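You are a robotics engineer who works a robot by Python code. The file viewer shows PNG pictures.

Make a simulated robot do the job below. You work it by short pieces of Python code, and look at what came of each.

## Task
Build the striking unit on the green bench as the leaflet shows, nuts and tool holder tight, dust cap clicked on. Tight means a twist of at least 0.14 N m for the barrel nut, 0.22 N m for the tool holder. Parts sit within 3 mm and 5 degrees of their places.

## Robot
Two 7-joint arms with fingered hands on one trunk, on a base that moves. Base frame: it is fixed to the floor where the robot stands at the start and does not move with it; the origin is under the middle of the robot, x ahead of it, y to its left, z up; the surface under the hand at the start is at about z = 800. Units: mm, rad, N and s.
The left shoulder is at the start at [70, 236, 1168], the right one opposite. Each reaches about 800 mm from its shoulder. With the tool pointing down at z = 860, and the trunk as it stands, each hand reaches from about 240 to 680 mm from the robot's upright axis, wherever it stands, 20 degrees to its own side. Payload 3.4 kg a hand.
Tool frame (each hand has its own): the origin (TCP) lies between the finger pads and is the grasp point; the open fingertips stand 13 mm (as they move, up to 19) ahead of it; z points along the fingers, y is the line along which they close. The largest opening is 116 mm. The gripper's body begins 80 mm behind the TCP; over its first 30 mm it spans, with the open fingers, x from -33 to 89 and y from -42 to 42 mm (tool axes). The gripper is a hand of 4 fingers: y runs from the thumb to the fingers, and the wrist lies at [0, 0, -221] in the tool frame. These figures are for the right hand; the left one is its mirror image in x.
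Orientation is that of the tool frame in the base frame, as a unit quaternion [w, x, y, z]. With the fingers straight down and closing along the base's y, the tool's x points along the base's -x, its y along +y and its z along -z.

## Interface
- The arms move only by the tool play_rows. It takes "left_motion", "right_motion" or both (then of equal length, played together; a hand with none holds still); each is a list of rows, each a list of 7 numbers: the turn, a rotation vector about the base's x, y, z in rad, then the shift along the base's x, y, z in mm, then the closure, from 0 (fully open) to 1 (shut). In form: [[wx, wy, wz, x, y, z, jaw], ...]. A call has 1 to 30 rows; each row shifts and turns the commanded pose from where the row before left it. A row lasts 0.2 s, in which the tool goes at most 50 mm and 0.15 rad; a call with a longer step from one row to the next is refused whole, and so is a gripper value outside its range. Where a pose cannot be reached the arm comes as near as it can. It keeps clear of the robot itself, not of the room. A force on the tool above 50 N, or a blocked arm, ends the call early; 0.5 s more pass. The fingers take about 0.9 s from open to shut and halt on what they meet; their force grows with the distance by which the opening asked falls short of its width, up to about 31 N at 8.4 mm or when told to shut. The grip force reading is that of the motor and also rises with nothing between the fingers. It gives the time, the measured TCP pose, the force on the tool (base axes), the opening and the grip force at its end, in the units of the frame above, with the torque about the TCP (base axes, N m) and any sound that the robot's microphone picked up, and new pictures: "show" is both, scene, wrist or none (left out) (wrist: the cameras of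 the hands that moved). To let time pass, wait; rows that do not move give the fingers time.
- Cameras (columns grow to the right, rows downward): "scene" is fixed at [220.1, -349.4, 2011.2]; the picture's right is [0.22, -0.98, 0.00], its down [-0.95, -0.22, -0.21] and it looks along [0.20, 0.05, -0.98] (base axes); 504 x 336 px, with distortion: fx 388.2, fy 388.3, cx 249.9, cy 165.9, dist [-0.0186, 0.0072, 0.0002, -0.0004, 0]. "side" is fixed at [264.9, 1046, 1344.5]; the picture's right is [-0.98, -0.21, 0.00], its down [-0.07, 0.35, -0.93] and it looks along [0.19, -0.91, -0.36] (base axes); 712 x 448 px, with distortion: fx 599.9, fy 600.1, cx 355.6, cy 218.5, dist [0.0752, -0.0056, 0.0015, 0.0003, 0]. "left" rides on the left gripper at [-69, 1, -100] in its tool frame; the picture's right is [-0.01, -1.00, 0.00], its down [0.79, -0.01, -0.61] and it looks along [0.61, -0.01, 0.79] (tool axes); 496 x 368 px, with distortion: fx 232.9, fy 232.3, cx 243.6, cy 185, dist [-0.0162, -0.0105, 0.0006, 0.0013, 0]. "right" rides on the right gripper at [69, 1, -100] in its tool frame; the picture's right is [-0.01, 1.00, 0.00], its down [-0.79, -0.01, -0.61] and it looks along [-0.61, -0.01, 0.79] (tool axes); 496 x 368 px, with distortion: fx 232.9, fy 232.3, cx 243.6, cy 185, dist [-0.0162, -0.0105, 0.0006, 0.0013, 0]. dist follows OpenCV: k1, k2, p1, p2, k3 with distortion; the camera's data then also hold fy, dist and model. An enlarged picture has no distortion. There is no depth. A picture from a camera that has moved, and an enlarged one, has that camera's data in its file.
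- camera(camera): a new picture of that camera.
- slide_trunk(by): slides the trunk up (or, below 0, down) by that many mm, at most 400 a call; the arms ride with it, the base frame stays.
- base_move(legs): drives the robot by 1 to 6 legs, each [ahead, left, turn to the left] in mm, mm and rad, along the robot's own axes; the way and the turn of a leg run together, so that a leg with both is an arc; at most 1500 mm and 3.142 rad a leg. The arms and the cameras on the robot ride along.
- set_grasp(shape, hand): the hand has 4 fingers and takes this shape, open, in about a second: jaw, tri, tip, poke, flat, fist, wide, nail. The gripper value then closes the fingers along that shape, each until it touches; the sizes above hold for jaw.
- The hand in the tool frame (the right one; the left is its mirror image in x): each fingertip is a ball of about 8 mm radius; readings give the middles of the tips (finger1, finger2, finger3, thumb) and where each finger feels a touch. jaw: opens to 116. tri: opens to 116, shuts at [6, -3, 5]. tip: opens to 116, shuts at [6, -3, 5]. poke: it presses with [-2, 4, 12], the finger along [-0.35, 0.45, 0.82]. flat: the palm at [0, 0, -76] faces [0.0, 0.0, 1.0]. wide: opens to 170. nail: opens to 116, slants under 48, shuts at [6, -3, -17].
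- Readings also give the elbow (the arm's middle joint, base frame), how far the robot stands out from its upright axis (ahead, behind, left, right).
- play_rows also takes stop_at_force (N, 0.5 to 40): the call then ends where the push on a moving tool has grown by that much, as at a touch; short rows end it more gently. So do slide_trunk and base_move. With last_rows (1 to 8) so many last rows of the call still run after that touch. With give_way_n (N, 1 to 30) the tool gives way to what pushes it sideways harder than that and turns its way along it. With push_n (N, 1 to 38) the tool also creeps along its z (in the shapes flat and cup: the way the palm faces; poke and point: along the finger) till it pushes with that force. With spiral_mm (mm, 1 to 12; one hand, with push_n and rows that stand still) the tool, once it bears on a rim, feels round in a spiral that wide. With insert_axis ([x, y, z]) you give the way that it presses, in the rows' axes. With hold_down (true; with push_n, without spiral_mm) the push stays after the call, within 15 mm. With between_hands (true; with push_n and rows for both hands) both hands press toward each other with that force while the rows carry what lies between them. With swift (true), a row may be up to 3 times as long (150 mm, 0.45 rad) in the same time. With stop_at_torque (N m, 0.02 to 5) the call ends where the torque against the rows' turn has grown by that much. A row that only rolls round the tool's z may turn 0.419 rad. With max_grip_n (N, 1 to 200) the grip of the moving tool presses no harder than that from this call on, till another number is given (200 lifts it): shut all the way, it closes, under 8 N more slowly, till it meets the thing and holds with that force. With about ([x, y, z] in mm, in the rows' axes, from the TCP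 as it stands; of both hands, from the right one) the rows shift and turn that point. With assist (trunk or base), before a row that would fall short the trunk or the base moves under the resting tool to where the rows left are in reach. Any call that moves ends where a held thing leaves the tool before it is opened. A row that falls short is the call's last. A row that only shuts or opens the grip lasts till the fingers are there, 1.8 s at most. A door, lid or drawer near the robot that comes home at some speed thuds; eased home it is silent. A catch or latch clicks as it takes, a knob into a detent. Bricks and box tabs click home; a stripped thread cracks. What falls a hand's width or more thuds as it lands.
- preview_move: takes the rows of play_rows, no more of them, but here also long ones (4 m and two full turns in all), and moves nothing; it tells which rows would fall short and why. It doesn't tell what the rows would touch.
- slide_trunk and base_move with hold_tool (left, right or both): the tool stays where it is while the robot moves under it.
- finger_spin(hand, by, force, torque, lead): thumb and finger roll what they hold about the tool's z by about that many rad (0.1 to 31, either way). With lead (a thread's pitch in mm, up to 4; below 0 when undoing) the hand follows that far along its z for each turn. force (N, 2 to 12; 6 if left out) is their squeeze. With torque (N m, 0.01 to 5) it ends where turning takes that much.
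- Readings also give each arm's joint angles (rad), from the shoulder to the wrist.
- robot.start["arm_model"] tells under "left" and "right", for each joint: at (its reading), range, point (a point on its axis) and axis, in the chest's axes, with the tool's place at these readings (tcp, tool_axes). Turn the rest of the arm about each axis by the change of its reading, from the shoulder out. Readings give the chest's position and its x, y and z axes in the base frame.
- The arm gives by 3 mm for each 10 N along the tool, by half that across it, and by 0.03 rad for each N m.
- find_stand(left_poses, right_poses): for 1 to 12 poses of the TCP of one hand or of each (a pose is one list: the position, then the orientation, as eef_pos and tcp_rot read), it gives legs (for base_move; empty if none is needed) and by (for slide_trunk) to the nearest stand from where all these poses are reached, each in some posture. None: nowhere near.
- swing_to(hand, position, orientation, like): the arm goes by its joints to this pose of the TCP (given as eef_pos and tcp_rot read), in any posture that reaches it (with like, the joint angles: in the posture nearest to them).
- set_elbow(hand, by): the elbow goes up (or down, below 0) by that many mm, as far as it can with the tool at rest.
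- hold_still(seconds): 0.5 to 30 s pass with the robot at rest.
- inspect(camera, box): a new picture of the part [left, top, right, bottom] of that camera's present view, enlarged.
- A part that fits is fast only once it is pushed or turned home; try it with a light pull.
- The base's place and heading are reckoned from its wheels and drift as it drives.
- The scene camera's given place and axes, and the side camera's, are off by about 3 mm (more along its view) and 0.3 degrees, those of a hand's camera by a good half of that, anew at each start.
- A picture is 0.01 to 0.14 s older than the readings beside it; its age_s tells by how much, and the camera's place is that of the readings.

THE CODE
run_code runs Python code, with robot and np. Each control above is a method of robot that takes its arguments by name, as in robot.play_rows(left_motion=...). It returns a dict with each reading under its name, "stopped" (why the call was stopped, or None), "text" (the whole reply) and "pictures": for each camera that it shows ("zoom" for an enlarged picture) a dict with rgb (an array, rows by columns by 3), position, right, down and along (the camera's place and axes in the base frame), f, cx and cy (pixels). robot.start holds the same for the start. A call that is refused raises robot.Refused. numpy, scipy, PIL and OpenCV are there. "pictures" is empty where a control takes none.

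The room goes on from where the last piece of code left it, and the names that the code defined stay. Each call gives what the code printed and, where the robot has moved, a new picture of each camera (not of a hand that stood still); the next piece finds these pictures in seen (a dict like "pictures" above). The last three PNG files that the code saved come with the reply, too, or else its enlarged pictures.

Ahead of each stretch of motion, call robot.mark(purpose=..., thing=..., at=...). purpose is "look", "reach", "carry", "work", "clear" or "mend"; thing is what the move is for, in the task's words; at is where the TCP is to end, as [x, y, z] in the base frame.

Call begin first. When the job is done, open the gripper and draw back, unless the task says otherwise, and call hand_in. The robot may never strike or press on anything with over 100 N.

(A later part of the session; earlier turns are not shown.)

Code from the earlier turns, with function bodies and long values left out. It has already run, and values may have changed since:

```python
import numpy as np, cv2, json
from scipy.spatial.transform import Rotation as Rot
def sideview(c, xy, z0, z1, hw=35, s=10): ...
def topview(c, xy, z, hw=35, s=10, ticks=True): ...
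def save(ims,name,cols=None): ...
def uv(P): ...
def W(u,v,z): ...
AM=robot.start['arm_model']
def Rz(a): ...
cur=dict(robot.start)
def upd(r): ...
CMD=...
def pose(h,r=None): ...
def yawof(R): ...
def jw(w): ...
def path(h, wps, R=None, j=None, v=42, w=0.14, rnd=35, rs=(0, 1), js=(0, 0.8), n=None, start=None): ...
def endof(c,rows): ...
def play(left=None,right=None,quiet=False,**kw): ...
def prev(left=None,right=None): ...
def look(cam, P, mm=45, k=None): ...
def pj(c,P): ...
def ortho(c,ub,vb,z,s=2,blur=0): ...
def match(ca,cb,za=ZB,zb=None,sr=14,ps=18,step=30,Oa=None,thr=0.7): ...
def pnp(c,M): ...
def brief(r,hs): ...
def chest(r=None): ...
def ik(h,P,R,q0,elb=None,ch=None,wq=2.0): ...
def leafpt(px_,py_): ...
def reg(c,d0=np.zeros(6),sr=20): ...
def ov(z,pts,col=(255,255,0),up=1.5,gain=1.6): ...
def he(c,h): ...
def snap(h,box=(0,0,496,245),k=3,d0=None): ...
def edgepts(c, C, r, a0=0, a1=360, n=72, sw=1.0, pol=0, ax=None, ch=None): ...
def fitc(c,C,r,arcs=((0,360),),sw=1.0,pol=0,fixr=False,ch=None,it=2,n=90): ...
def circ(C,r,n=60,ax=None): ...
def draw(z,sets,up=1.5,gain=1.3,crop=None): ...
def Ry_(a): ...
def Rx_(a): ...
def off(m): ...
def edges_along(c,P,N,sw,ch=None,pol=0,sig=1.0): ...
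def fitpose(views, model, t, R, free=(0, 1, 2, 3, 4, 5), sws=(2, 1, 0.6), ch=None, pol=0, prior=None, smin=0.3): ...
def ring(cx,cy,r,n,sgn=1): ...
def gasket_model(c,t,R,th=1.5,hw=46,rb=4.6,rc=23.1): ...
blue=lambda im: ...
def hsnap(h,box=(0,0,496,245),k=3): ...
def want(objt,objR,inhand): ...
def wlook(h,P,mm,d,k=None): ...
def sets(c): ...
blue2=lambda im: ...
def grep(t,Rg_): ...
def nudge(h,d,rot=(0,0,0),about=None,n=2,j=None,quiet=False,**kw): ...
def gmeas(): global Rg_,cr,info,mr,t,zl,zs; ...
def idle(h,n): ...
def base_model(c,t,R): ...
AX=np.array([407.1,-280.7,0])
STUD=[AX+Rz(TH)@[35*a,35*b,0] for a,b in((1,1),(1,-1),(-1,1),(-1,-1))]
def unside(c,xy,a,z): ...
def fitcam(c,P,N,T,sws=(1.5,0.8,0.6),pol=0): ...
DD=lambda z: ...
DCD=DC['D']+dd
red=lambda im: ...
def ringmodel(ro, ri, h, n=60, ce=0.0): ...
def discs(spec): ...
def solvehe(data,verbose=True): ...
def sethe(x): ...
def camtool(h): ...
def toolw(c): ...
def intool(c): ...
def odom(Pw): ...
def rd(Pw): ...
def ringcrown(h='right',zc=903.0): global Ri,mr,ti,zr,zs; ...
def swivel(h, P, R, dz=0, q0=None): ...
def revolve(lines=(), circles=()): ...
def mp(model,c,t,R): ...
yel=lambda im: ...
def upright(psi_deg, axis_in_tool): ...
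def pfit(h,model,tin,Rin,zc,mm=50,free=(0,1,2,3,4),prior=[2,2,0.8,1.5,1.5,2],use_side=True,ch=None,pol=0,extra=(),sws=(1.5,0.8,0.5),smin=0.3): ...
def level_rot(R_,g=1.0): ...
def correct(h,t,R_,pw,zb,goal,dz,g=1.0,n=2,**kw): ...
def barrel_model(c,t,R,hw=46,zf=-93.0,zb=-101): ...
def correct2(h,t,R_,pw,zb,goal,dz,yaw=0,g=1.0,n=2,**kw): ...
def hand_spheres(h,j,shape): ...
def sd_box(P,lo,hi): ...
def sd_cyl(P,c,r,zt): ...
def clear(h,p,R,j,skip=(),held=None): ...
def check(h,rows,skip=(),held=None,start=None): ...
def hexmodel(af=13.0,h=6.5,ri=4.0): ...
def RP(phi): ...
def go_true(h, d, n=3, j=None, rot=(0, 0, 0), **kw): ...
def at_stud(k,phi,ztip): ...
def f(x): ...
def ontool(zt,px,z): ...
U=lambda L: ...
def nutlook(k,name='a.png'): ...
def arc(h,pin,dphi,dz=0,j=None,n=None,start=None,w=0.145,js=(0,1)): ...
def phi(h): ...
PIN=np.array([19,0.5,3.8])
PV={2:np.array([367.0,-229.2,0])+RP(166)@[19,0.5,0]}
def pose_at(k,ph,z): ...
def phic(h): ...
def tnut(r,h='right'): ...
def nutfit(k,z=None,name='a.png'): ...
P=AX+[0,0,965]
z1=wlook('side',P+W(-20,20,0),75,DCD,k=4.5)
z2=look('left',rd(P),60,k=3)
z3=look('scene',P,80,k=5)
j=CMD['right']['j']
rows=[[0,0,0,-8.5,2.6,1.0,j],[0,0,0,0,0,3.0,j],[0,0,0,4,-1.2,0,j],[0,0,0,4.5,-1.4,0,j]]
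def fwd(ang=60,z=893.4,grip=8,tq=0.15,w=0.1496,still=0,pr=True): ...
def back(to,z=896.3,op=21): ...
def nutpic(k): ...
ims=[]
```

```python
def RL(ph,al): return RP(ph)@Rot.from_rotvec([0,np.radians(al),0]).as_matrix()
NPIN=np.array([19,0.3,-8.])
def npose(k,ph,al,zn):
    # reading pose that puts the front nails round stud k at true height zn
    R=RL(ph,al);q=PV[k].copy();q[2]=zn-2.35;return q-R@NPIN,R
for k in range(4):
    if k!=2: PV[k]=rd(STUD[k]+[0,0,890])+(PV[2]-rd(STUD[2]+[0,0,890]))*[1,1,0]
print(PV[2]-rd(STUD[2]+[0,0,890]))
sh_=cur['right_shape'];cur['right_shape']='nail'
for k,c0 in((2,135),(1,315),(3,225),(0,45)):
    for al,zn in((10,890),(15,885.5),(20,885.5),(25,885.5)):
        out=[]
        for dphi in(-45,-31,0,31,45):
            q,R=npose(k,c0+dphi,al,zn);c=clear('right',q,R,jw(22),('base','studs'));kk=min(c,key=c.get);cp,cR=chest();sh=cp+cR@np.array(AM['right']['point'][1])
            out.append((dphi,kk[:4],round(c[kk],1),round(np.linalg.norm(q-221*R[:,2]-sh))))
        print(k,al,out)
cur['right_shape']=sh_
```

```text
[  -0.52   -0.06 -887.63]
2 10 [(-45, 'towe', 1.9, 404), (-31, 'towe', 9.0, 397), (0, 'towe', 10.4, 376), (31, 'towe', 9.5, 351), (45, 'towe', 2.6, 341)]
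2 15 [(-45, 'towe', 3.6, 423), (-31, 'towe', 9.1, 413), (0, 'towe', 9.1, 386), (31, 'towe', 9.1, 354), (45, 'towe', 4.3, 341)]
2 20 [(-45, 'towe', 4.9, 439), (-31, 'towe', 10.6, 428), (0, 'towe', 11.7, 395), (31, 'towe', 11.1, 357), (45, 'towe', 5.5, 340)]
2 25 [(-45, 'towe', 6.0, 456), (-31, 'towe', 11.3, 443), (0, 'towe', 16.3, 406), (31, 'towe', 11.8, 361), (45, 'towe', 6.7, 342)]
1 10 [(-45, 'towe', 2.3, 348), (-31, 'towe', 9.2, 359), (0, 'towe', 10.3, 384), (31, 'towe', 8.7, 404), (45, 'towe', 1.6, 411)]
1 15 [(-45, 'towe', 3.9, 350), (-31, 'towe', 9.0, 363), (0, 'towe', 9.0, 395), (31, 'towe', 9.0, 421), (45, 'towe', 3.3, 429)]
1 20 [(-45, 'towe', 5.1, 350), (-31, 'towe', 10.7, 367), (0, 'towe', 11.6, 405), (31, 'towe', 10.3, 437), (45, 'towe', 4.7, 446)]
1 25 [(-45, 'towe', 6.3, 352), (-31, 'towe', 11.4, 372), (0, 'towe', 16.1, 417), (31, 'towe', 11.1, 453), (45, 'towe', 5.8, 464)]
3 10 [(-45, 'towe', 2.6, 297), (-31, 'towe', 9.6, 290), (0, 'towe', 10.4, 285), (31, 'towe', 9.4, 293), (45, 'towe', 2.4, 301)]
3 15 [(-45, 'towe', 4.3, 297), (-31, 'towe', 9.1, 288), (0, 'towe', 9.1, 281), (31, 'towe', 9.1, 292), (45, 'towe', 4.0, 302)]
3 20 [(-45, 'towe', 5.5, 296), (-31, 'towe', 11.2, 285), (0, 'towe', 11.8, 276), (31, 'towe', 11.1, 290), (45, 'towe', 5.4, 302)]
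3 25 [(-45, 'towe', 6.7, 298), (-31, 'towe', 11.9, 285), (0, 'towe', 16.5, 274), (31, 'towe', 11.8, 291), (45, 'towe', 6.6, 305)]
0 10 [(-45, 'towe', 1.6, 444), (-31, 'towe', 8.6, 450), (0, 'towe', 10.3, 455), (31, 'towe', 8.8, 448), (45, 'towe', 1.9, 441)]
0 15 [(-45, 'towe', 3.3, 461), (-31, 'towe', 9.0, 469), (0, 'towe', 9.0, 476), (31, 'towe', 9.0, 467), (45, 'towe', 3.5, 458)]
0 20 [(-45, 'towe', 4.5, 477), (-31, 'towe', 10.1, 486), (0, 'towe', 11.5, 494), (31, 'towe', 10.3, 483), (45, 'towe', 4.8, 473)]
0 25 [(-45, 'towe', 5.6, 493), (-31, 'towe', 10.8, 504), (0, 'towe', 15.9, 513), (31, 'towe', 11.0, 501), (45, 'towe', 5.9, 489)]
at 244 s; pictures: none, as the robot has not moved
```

```python
robot.mark(purpose='mend',thing='take the first barrel nut with the nails, as the tips ride up',at=[float(a) for a in npose(2,166,16,890)[0]])
AL=16
q,R=npose(2,166,AL,917)
rows=path('right',[q],R=R,j=jw(22),v=12,rs=(0.1,1))
c=check('right',rows,skip=('base',));print(clear('right',q,R,0.0,()))
ok=prev(right=rows)
if ok and c[0]>2:
    r=play(right=rows)
    r=upd(robot.set_grasp(shape='nail',hand='right'));CMD['right']['j']=0.0;brief(r,['right'])
    q2,_=npose(2,166,AL,896)
    rows=[[0,0,0,0,0,0,jw(24)]]+path('right',[q2],v=9,start=dict(CMD['right'],j=jw(24)))
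    r=play(right=rows,stop_at_force=3)
    S=STUD[2]+[0,0,891];zh=look('right',rd(S),24);zs=wlook('side',S,25,DCD)
    save([draw(intool(zh),[[NPIN]]),sideview(zs,STUD[2][:2],870,925,hw=40,s=10)],'a.png')
```

```text
right 4 rows; nearest [('tower', (4.4, 4)), ('studs', (6.3, 1)), ('bench', (83.6, 1)), ('sleeve', (85.2, 1))] wrist dist 336 347
{'bench': 83.7632551643007, 'wall': 312.15417071553026, 'leaflet': 135.0662693411885, 'base': 13.737474685346637, 'tower': 19.59210682712888, 'studs': 7.2587413954708, 'tray': 293.99290876926324, 'bench2': 452.8485514931943, 'cap': 152.91992497669852, 'sleeve': 53.25402906515917, 'blue': 113.68619834253349, 'spring': 247.58617862122128, 'cage': 147.78448624890277, 'orange': 321.00410775078615, 'washer': 269.034314037797, 'anvil': 259.97084845808337, 'holder': 316.6534973004181, 'n2': 181.66328862806807, 'n3': 227.47579789439808, 'n4': 274.49309004155083, 'pstand': 163.19546431309362, 'astand': 268.1293350209858}
preview: ['every row is in reach']
right t 245.0 p [ 369.6 -232.3  900. ] d_cmd [ 0.2  -1.38 -1.72] yaw 148.22 tilt [13.5  -8.09] F [0.7, -0.5, -0.1] T [0.02, 0.01, 0.0] w 21.5 g 0.0
   tips [[19.4, 19.0, 4.7], [-18.7, 18.9, 4.0], [-19.0, -17.5, 4.1], [18.7, -19.4, 5.2]] touch None q [1.028, 0.187, -1.916, 2.115, -2.47, 1.689, 0.719] elb uv [ 480.77 -375.28 1154.7 ]
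right t 245.9 p [ 369.6 -232.3  900.1] d_cmd [ 0.2  -1.38 -1.62] yaw 148.19 tilt [13.51 -8.1 ] F [-0.1, -0.5, 0.0] T [0.01, -0.03, 0.0] w 115.1 g 0.0
   tips [[18.7, 65.5, 4.2], [-19.4, 64.0, 5.1], [-19.1, -62.4, 5.4], [18.8, -64.6, 5.0]] touch None q [1.028, 0.185, -1.916, 2.114, -2.47, 1.691, 0.719] elb uv [ 480.77 -375.28 1154.7 ]
right t 249.0 p [ 368.2 -232.   880.1] d_cmd [-1.2  -1.08 -0.62] yaw 148.21 tilt [13.56 -8.34] F [-0.2, -0.2, 0.1] T [0.01, 0.0, 0.0] w 23.7 g 0.0
   tips [[19.9, 19.7, -17.0], [-19.4, 19.9, -16.5], [-19.1, -20.7, -17.4], [18.4, -20.1, -16.5]] touch None q [1.002, 0.18, -1.957, 2.061, -2.512, 1.644, 0.719] elb uv [ 475.89 -373.48 1146.1 ]
at 249 s; pictures: scene, right, side, a.png
```

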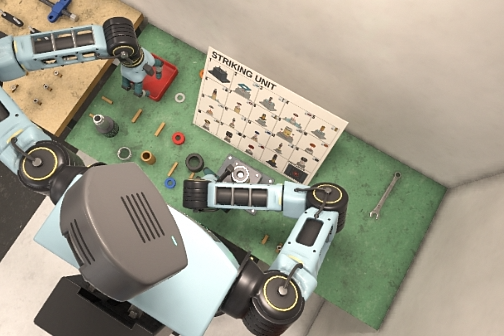

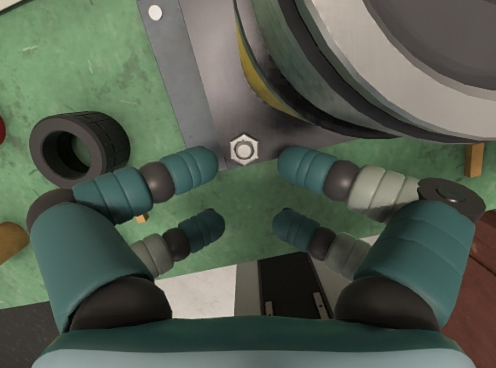

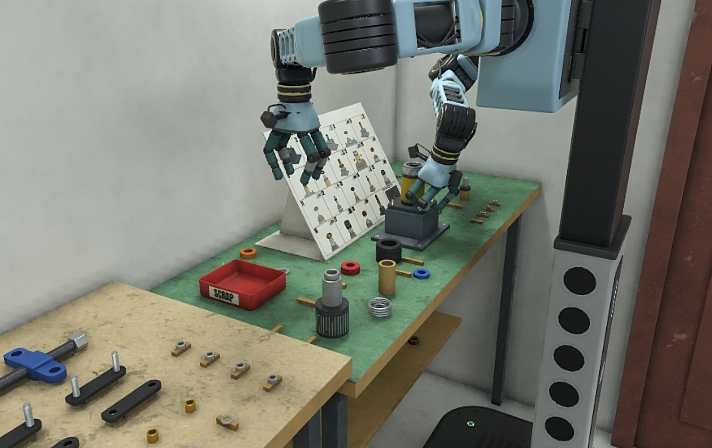

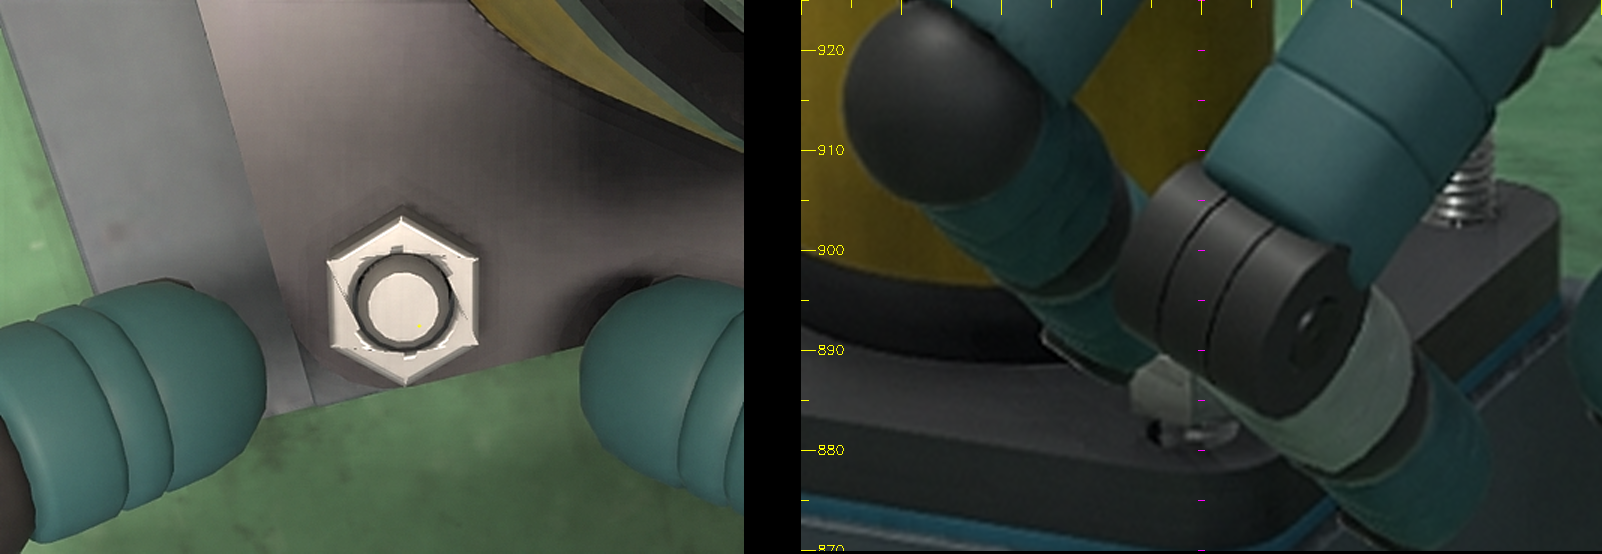

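```python
zl=look('left',rd(S),20);zs=wlook('side',S+W(-20,0,0),25,DCD)
p,R=pose('right')
zb=look('right',p+R@[-19,0,-12],26)
T=np.array(cur['right_fingertips'])
zl2=look('left',p+R@[-19,0,-12],20)
save([cv2.resize(zl['rgb'],None,fx=1.5,fy=1.5,interpolation=cv2.INTER_CUBIC),cv2.resize(zs['rgb'][100:400,150:600],None,fx=2,fy=2,interpolation=cv2.INTER_CUBIC),draw(intool(zb),[T,T*[1,0,0]+np.array([[0,s*y,-8] for s,y in((1,12),(1,12),(-1,12),(-1,12))])])],'a.png',2)
```

```text
at 249 s; pictures: a.png
```

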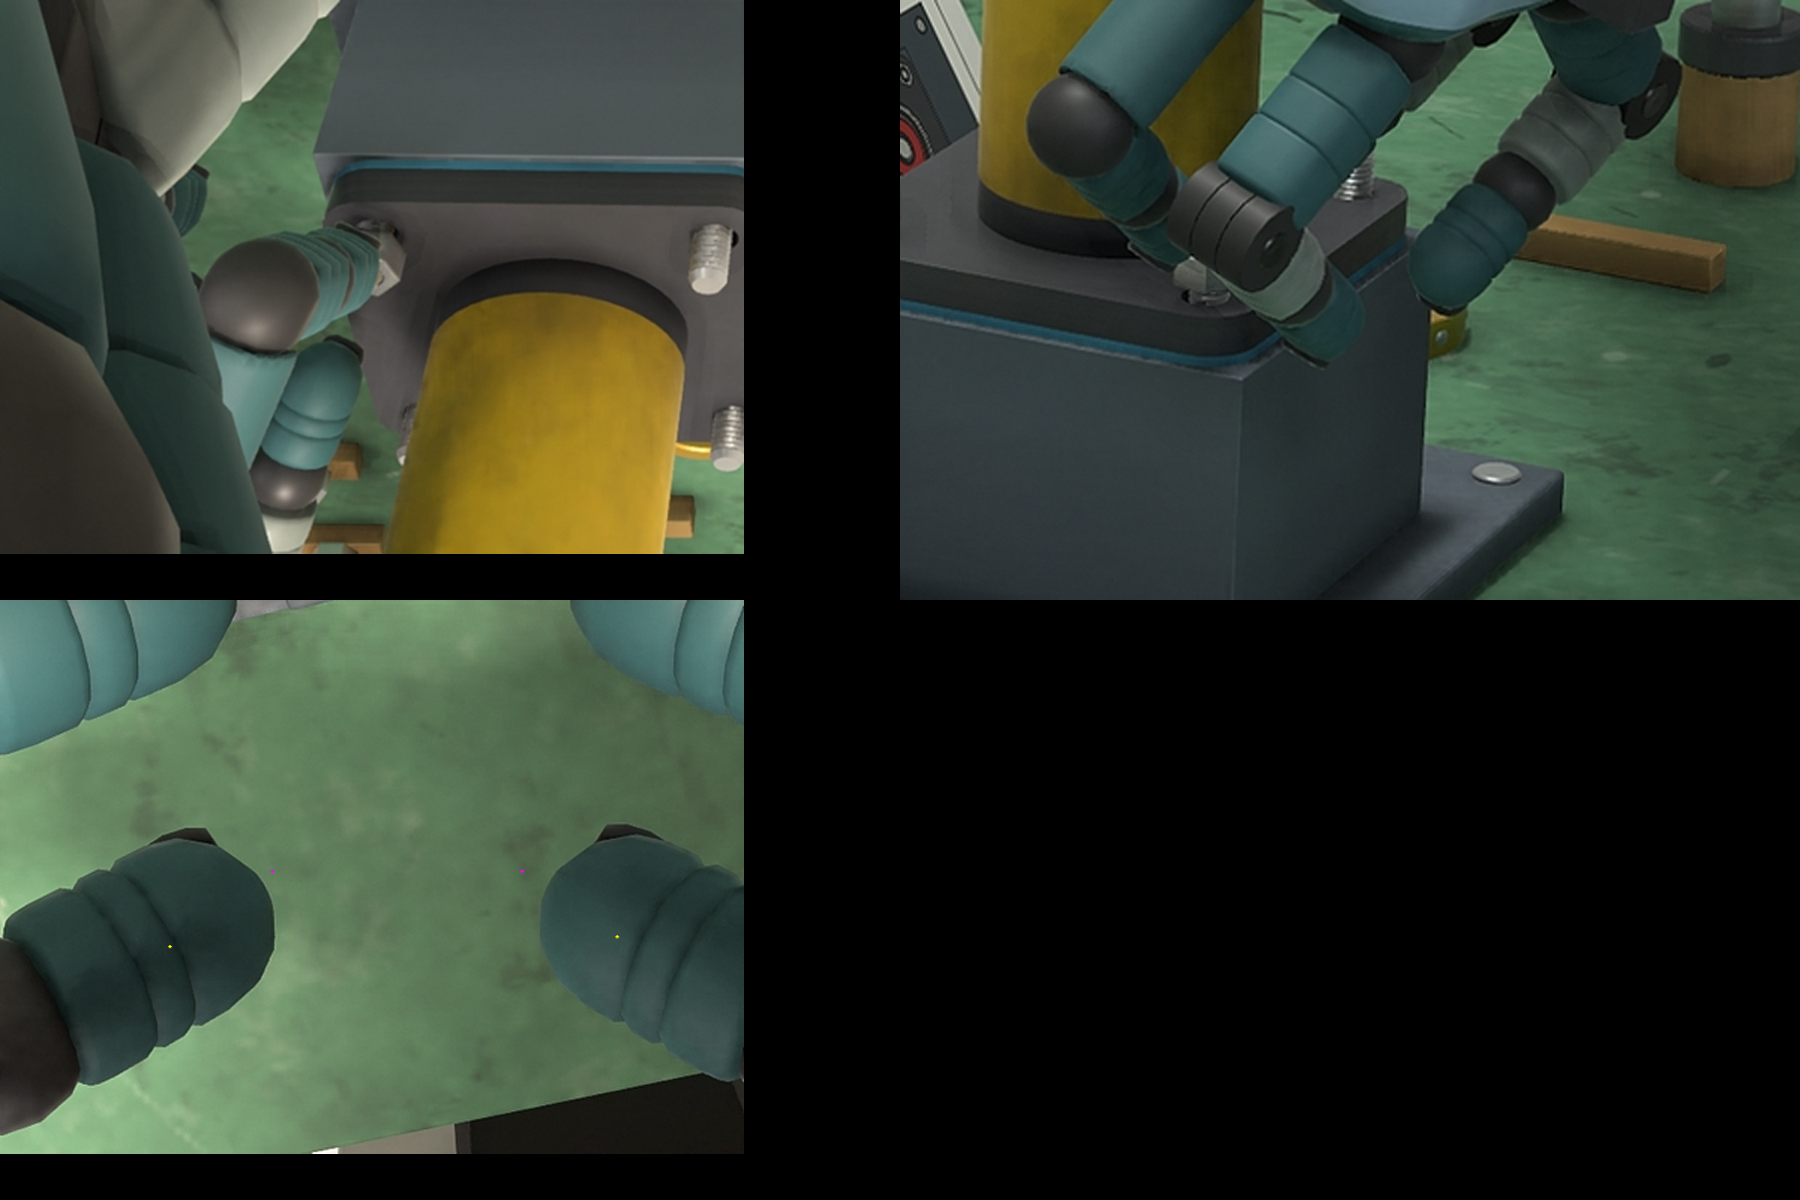

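```python
def inread(c,h='right'):
    # the picture with its calibrated camera, in the frame of the arm's readings
    p,R=c['tcp'];pc,Rc=camtool(h);c2=dict(c);c2['position']=p+R@pc;c2['right'],c2['down'],c2['along']=(R@Rc).T;return c2
HEX0=hexmodel(af=12.9,ri=0)
def nutfit2(k,ztop,name='a.png',pr=True):
    S=STUD[k]+[0,0,891];zh=look('right',rd(S),14);c=inread(zh);best=None
    p,R=pose('right');y0=np.radians(yawof(R))+np.pi/2
    for a in(0,20,40):
        for dx,dy in((0,0),(1.5,0),(-1.5,0),(0,1.5),(0,-1.5)):
            t,R_,info=fitpose([c],HEX0,np.r_[PV[k][:2]+[dx,dy],ztop-2.35],Rz(y0+np.radians(a)),free=(0,1,5),sws=(1.5,0.8,0.5))
            if best is None or info['inl']*info['n']>best[2]['inl']*best[2]['n']: best=(t,R_,info)
    t,R_,info=best;ang=(np.degrees(np.arctan2(R_[1,0],R_[0,0])-y0)+30)%60-30
    off=t-(p+R@NPIN);off[2]=0
    if pr: print('nut-pinch uv',uv(off)[:2],'nut-PV',uv(t-PV[k])[:2],'ang',round(ang,1),info,'nail z %.1f'%((p+R@NPIN)[2]+2.35))
    im=draw(c,[mp(HEX0,c,t,R_)],up=1)
    if name: save([im],name)
    return off,ang,im
off,ang,im=nutfit2(2,891.0)
dz=884.8-((pose('right')[0]+pose('right')[1]@NPIN)[2]+2.35)
res=pose('right')[0]-CMD['right']['p']
r=nudge('right',off+[0,0,dz]+0.5*res,n=3,stop_at_force=2.5)
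off,ang,im=nutfit2(2,891.0)
```

```text
nut-pinch uv [1.53 1.47] nut-PV [0.7  0.07] ang 0.3 {'n': 42, 'med': 2.72, 'inl': 0.48} nail z 895.4
right t 250.1 p [ 371.1 -231.1  868.1] d_cmd [ 0.39 -0.57 -1.7 ] yaw 148.23 tilt [13.47 -8.19] F [-0.4, 0.4, -0.7] T [-0.02, -0.02, -0.03] w 23.7 g 0.1
   tips [[19.9, 19.7, -17.0], [-19.4, 19.9, -16.5], [-19.1, -20.7, -17.4], [18.4, -20.1, -16.5]] touch None q [0.991, 0.176, -1.97, 2.028, -2.525, 1.616, 0.71] elb uv [ 475.17 -373.19 1139.8 ]
   moved uv [  2.49   1.74 -12.  ] asked [  1.13   0.77 -10.92]
nut-pinch uv [-0.07  0.53] nut-PV [1.61 0.86] ang 0.2 {'n': 28, 'med': 0.11, 'inl': 0.71} nail z 883.4
at 250 s; pictures: scene, right, side, a.png
```

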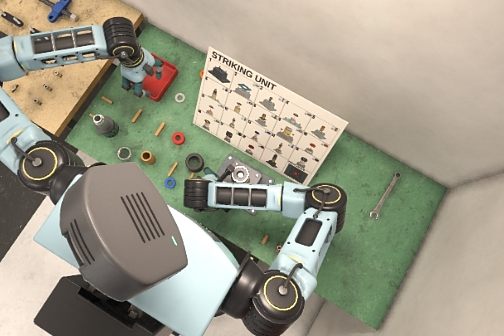

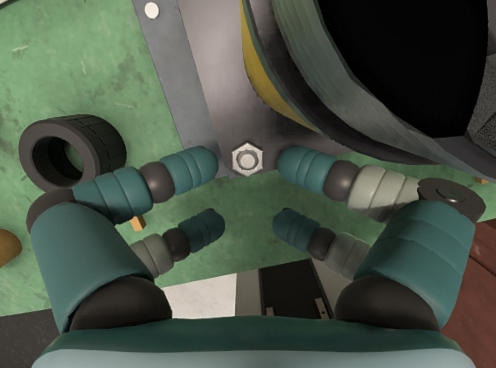

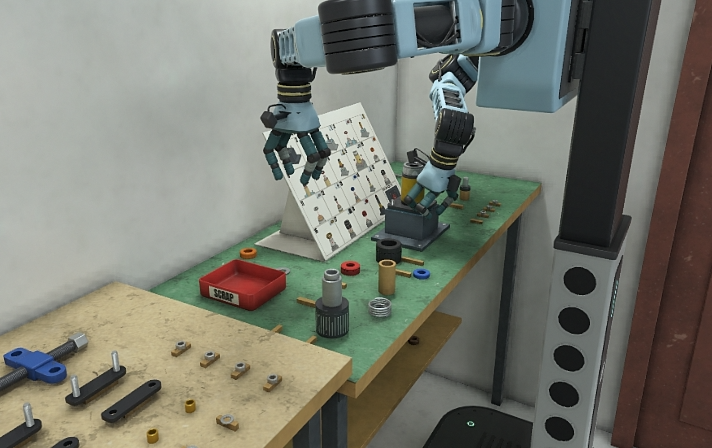

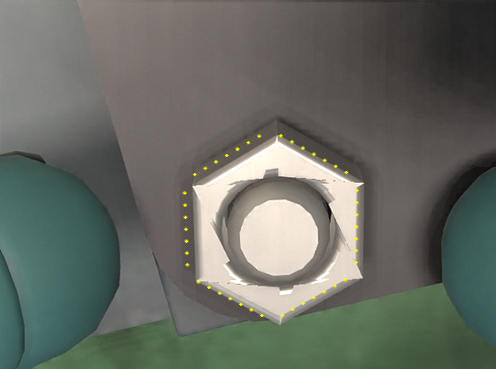

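```python
robot.mark(purpose='work',thing='screw the first barrel nut down',at=[float(a) for a in npose(2,136,16,885)[0]])
r=play(right=[[0,0,0,0,0,0,1.0]]*3,max_grip_n=6)
zh=look('right',rd(S),22);zl=look('left',rd(S),20)
save([cv2.resize(zh['rgb'],None,fx=1.5,fy=1.5,interpolation=cv2.INTER_CUBIC),cv2.resize(zl['rgb'],None,fx=1.5,fy=1.5,interpolation=cv2.INTER_CUBIC)],'a.png')
```

```text
left_mean force: [-0.11, -0.06, 0.02]
right_mean force: [0.09, -0.08, 0.27]
right t 252.0 p [ 371.2 -231.2  868.1] d_cmd [ 0.49 -0.67 -1.7 ] yaw 148.18 tilt [13.62 -8.13] F [0.8, -0.5, 0.4] T [0.03, -0.01, -0.01] w 2.3 g 5.3
   tips [[18.9, 9.6, -17.8], [-18.6, 5.5, -17.8], [-19.0, -4.9, -18.1], [18.2, -9.8, -17.7]] touch [[18.7, 6.3, -13.2], None, None, [20.0, -7.0, -13.6]] q [0.991, 0.176, -1.97, 2.028, -2.525, 1.616, 0.712] elb uv [ 475.17 -373.19 1139.8 ]
at 252 s; pictures: scene, right, side, a.png
```

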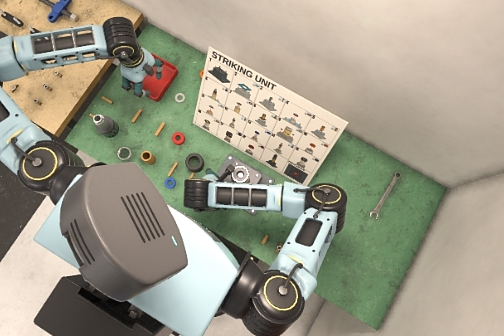

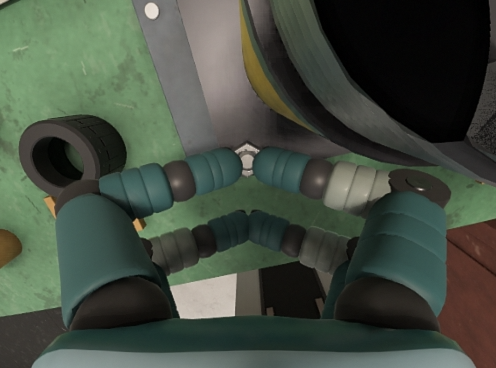

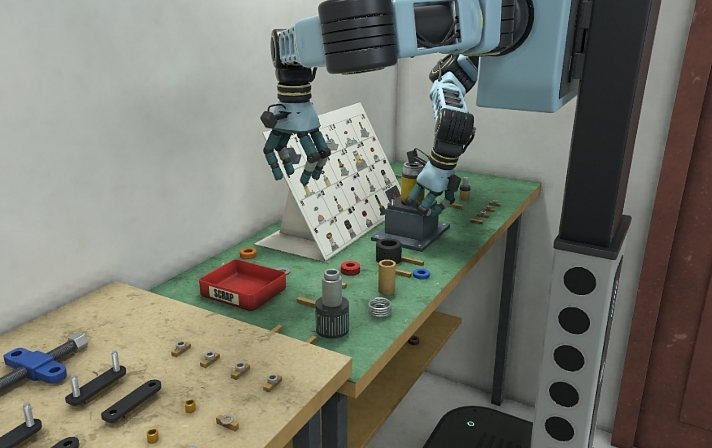

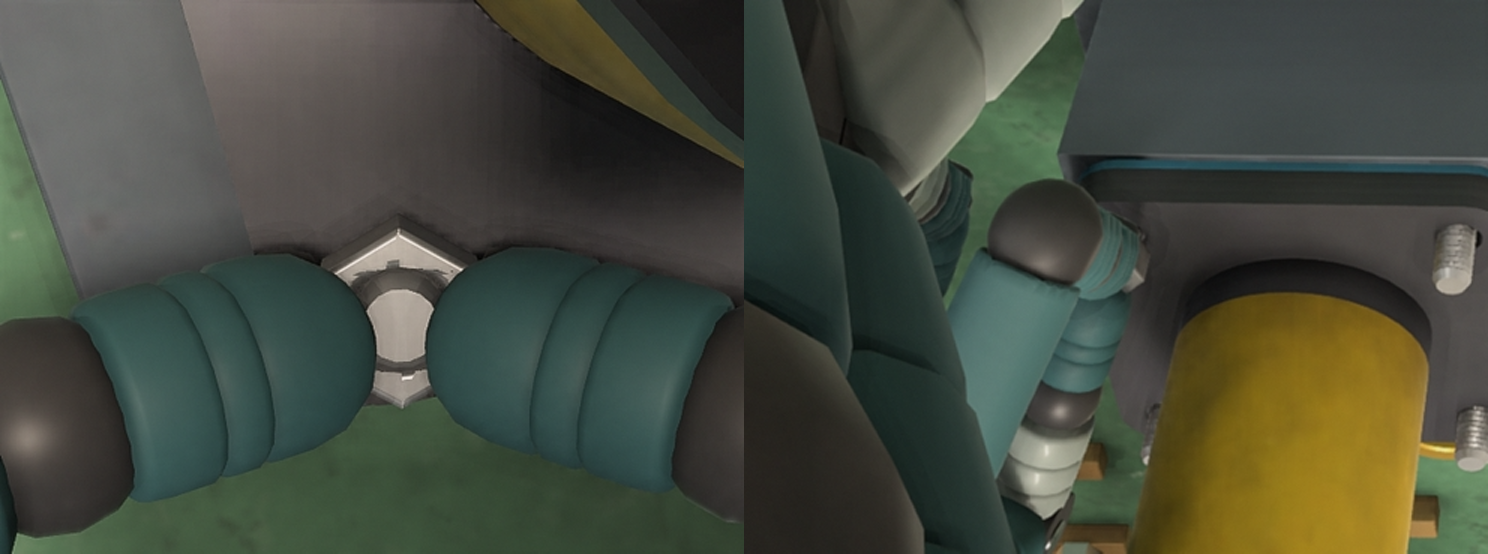

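```python
PIN=NPIN.copy()
ZC=CMD['right']['p'][2];print('ZC',ZC)
def nfwd(ang=60,z=None,grip=6,tq=0.15,w=0.1496,still=0,pr=True,closed=False):
    z=ZC if z is None else z;dz=z-CMD['right']['p'][2]
    rows=[] if closed else [[0,0,0,0,0,float(dz),jw(14)],[0,0,0,0,0,0,1.0]]
    rows+=arc('right',PIN,-ang,start=endof(CMD['right'],rows) if rows else None,w=w)+[[0,0,0,0,0,0,1.0]]*still
    r=play(right=rows,quiet=True,max_grip_n=grip,stop_at_torque=tq)
    tp=r['right_fingertips'];p,R=pose('right')
    if pr: print('t',r['clock'],'phi %.1f'%phi('right'),'pin',np.round(uv(p+R@PIN-CMD['right']['p']-CMD['right']['R']@PIN),1),'F',r['right_wrist_force'],'Tn %.3f'%tnut(r),'g',r['right_grasp_force'],'tips',tp[0],tp[3],'touch',[r['right_touch'][i] for i in(0,3)] if r.get('right_touch') else None,r['stopped'] or '', [l for l in r['text'].split('\n') if 'sound' in l or 'heard' in l])
    return r
def nutpic(k):
    S=STUD[k]+[0,0,891];zh=look('right',rd(S),14);c=inread(zh)
    im=topview(c,PV[k][:2],890-2.35,hw=11,s=13,ticks=False)
    zs=wlook('side',S,25,DCD);return np.vstack([im,sideview(zs,STUD[k][:2],878,898,hw=11,s=13)])
ims=[]
for i in range(4):
    r=nfwd(closed=(i==0))
    if r['stopped'] or abs(r['right_wrist_force'][2])>10: break
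    if not back(166,z=ZC+1.5,op=19): break
    ims.append(nutpic(2))
save(ims,'a.png')
```

```text
ZC 869.7983553928202
t 254.1 phi 105.8 pin [-0.8 -1.2 -0.6] F [-1.1, -1.3, 1.8] Tn -0.024 g 5.7 tips [18.9, 9.6, -17.8] [18.2, -9.8, -17.7] touch [[18.7, 7.1, -13.4], [19.6, -7.0, -13.1]]  []
t 259.0 phi 106.2 pin [-1.1 -1.6 -1. ] F [-0.7, 0.2, 1.2] Tn 0.021 g 5.6 tips [18.7, 12.0, -17.0] [18.2, -11.7, -17.7] touch [[18.9, 7.1, -16.1], [18.9, -6.6, -16.5]]  []
t 263.9 phi 106.1 pin [-1.3 -1.4  0.1] F [-1.2, 2.4, 4.0] Tn 0.021 g 4.7 tips [19.2, 11.1, -18.4] [18.1, -11.2, -17.4] touch [[18.8, 6.3, -13.3], [18.9, -7.3, -13.7]]  []
t 268.8 phi 106.0 pin [-2.3 -1.  -2.9] F [-2.6, -0.5, 1.1] Tn 0.031 g 4.1 tips [18.6, 10.5, -17.3] [18.5, -10.4, -17.7] touch [[18.6, 7.4, -16.2], [19.0, -7.3, -13.4]]  []
at 271 s; pictures: scene, right, side, a.png
```

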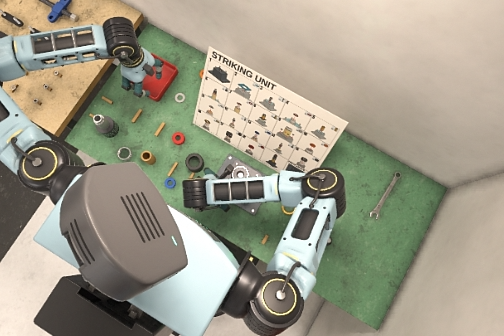

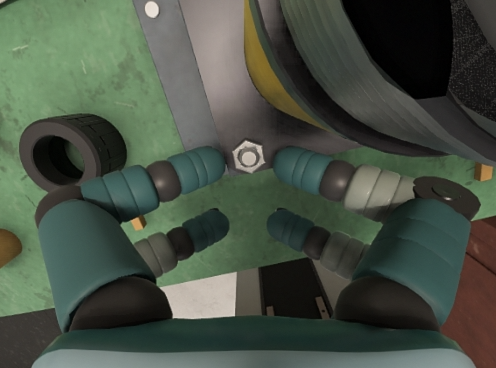

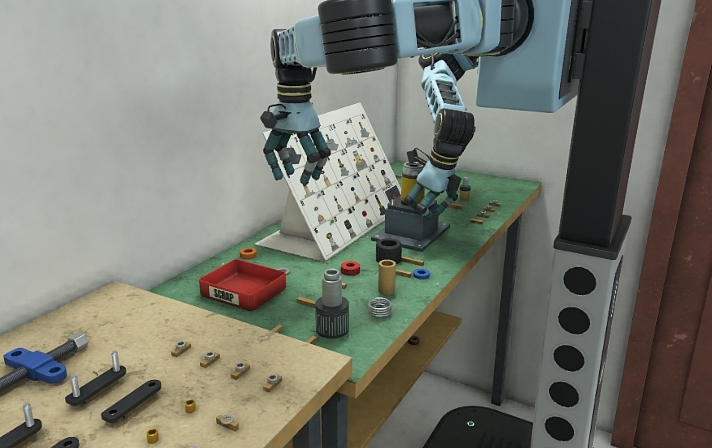

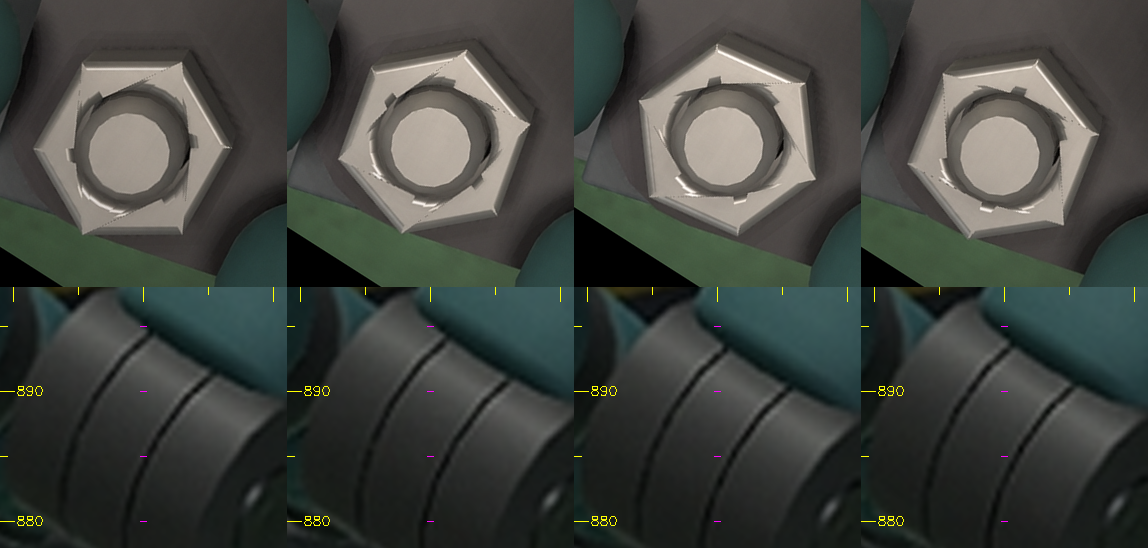

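```python
def nutpic(k):
    S=STUD[k]+[0,0,891];zh=look('right',rd(S),14);c=inread(zh)
    return topview(c,PV[k][:2],890-2.35,hw=11,s=13,ticks=False)
ims=[]
for i in range(3):
    r=nfwd(grip=12)
    if r['stopped'] or abs(r['right_wrist_force'][2])>10: break
    if not back(166,z=ZC+1.5,op=19): break
    ims.append(nutpic(2))
zl=look('left',rd(S),20)
save(ims+[zl['rgb']],'a.png',4)
```

```text
t 273.7 phi 106.0 pin [-1.8  0.1 -1.2] F [-0.1, 3.8, 1.2] Tn -0.005 g 11.9 tips [19.1, 11.5, -19.8] [19.2, -10.9, -19.3] touch [[20.8, 6.9, -12.7], [19.7, -7.1, -11.6]]  []
t 278.7 phi 105.8 pin [-1.7 -0.3  1.6] F [-3.3, -0.4, 4.8] Tn -0.008 g 5.4 tips [19.1, 10.1, -19.2] [19.3, -10.2, -18.3] touch [[17.8, 5.9, -14.2], [16.9, -7.2, -14.4]]  []
t 283.7 phi 105.9 pin [-2.  -1.9  0.4] F [-2.1, 0.0, 0.6] Tn 0.044 g 12.2 tips [18.6, 9.5, -19.2] [19.6, -11.1, -19.6] touch [[17.3, 6.7, -12.4], [20.6, -8.0, -10.9]]  []
at 286 s; pictures: scene, side, a.png
```

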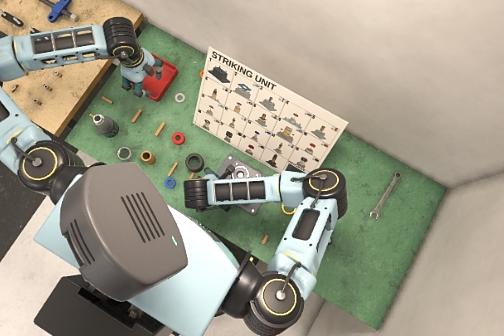

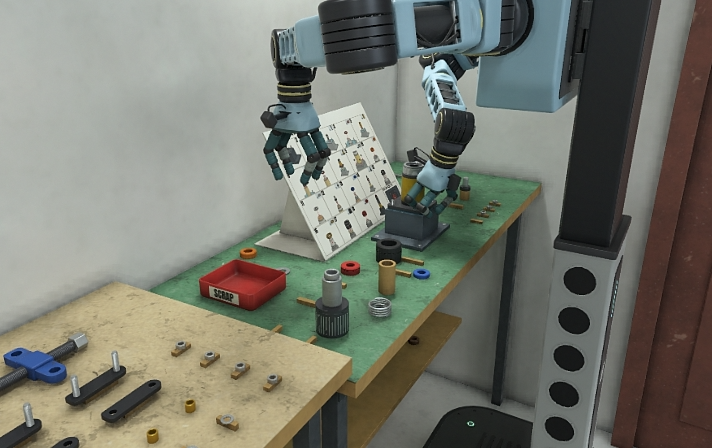

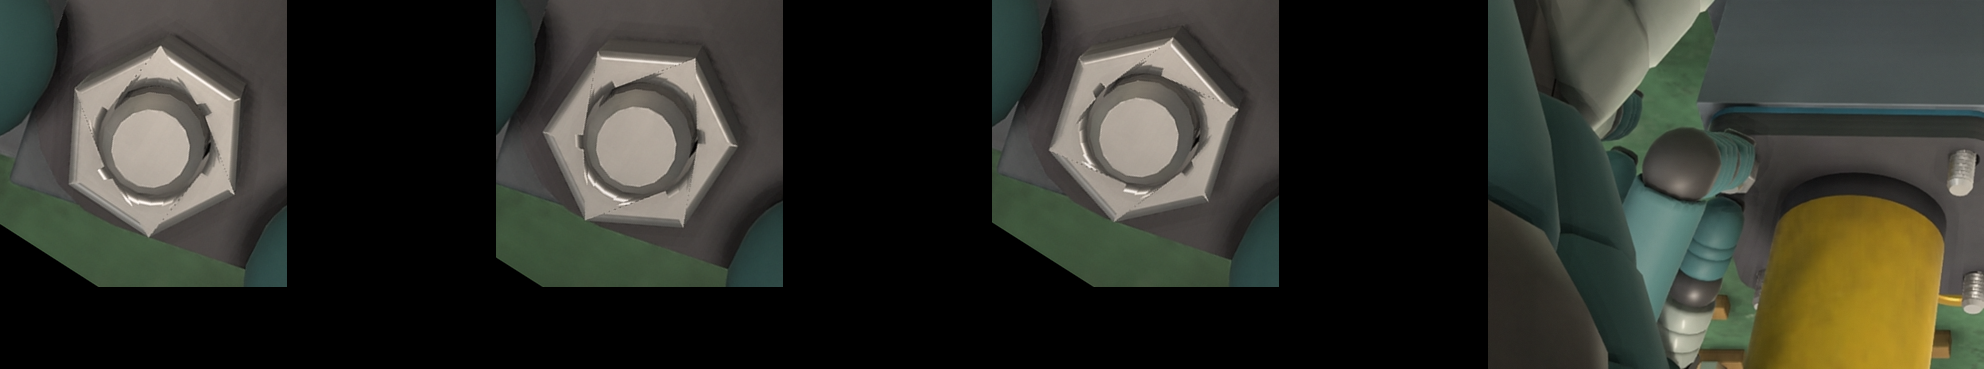

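```python
r=play(right=[[0,0,0,0,0,float(ZC-CMD['right']['p'][2]),jw(14)]]+[[0,0,0,0,0,0,1.0]]*3,max_grip_n=24)
zh=look('right',rd(S),20);ims=[cv2.resize(zh['rgb'],None,fx=1.2,fy=1.2)]
r=nfwd(grip=24,closed=True,still=3,tq=0.2);print([l for l in r['text'].split('\n') if 'mean' in l])
zh=look('right',rd(S),20);ims+=[cv2.resize(zh['rgb'],None,fx=1.2,fy=1.2)]
r=play(right=[[0,0,0,0,0,0,jw(20)]],quiet=True);ims.append(nutpic(2))
zs=wlook('side',S,25,DCD);ims.append(sideview(zs,STUD[2][:2],875,905,hw=20,s=14))
save(ims,'a.png',2)
```

```text
left_mean force: [0.14, 0.07, -0.27]
right_mean force: [0.32, 1.32, 2.78]
right t 287.8 p [ 369.3 -232.1  869. ] d_cmd [-1.41 -1.57 -0.8 ] yaw 148.35 tilt [13.66 -8.35] F [-0.4, 0.4, 5.4] T [-0.09, -0.02, 0.04] w 4.8 g 24.2
   tips [[19.2, 9.9, -20.5], [-19.0, 4.8, -20.0], [-19.0, -4.7, -19.5], [18.7, -11.2, -18.9]] touch [[18.5, 7.5, -12.5], None, None, [20.2, -7.4, -12.4]] q [1.147, 0.099, -2.082, 2.032, -2.412, 1.524, 0.834] elb uv [ 498.57 -353.82 1177.3 ]
t 289.9 phi 106.1 pin [-0.  -0.2  0.3] F [-1.0, -0.5, 4.7] Tn 0.026 g 23.9 tips [19.2, 9.9, -20.5] [18.9, -10.6, -19.6] touch [[16.2, 6.9, -12.6], [20.6, -6.6, -10.7]]  []
['left_mean force: [-0.4, 0.2, 0.06]', 'right_mean force: [-0.73, -0.04, 4.65]']
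at 292 s; pictures: scene, right, side, a.png
```

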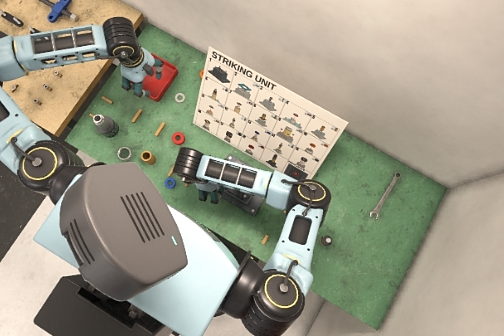

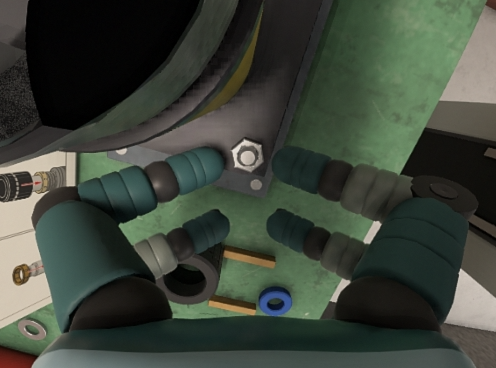

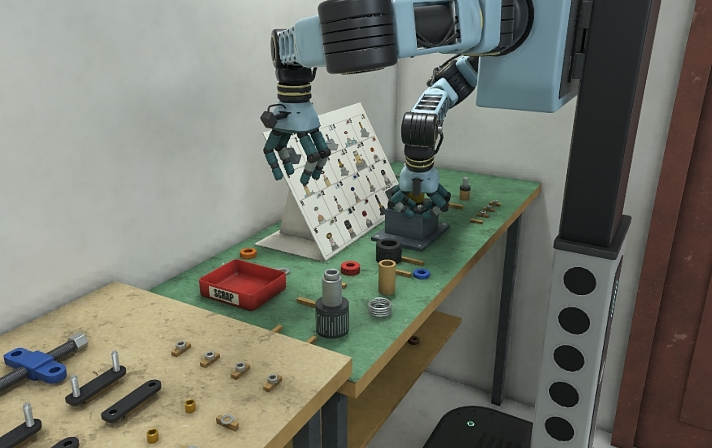

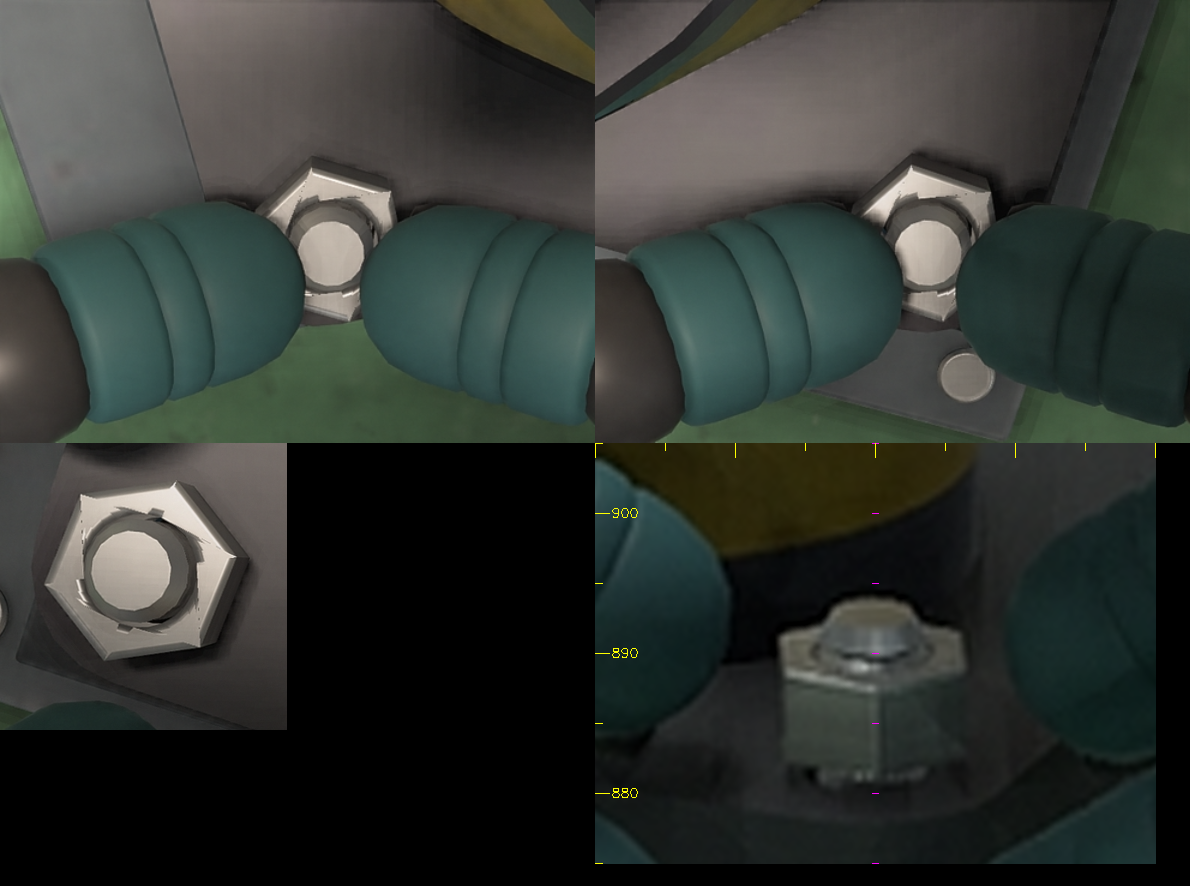

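```python
def nfwd(ang=60,z=None,grip=24,tq=0.2,w=0.1496,still=0,pr=True,closed=False,nc=2):
    z=ZC if z is None else z;dz=z-CMD['right']['p'][2]
    rows=[] if closed else [[0,0,0,0,0,float(dz),jw(14)]]+[[0,0,0,0,0,0,1.0]]*nc
    rows+=arc('right',PIN,-ang,start=endof(CMD['right'],rows) if rows else None,w=w)+[[0,0,0,0,0,0,1.0]]*still
    r=play(right=rows,quiet=True,max_grip_n=grip,stop_at_torque=tq)
    tp=r['right_fingertips'];p,R=pose('right')
    if pr: print('t',r['clock'],'phi %.1f'%phi('right'),'pin',np.round(uv(p+R@PIN-CMD['right']['p']-CMD['right']['R']@PIN),1),'F',r['right_wrist_force'],'Tn %.3f'%tnut(r),'g',r['right_grasp_force'],'tips',tp[0],tp[3],r['stopped'] or '', [l for l in r['text'].split('\n') if 'sound' in l or 'heard' in l])
    return r
ims=[]
back(166,z=ZC+1.5,op=20);ims.append(nutpic(2))
for i in range(4):
    r=nfwd(nc=3 if i==0 else 2)
    if r['stopped'] or abs(r['right_wrist_force'][2])>12 or tnut(r)>0.1: ims.append(nutpic(2));break
    if not back(166,z=ZC+1.5,op=20): break
    ims.append(nutpic(2))
save(ims,'a.png')
```

```text
t 297.3 phi 105.9 pin [-3.3  0.1 -0.4] F [-2.0, 2.0, 4.3] Tn 0.004 g 4.9 tips [19.6, 10.3, -19.1] [19.5, -11.7, -18.9]  []
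t 302.3 phi 105.8 pin [-1.9 -1.1 -0.8] F [0.3, 0.3, 3.6] Tn -0.005 g 23.8 tips [18.4, 10.0, -19.2] [19.2, -10.5, -18.9]  []
t 307.6 phi 106.1 pin [-0.5 -1.9 -0.9] F [-0.7, -1.9, 7.5] Tn -0.020 g 5.2 tips [18.4, 8.1, -18.6] [19.5, -10.9, -19.1]  []
t 312.8 phi 105.8 pin [-4.1 -1.4  0.6] F [-6.5, 0.5, 6.1] Tn -0.006 g 24.7 tips [18.5, 9.0, -19.6] [18.6, -11.6, -19.2]  []
at 315 s; pictures: scene, right, side, a.png
```

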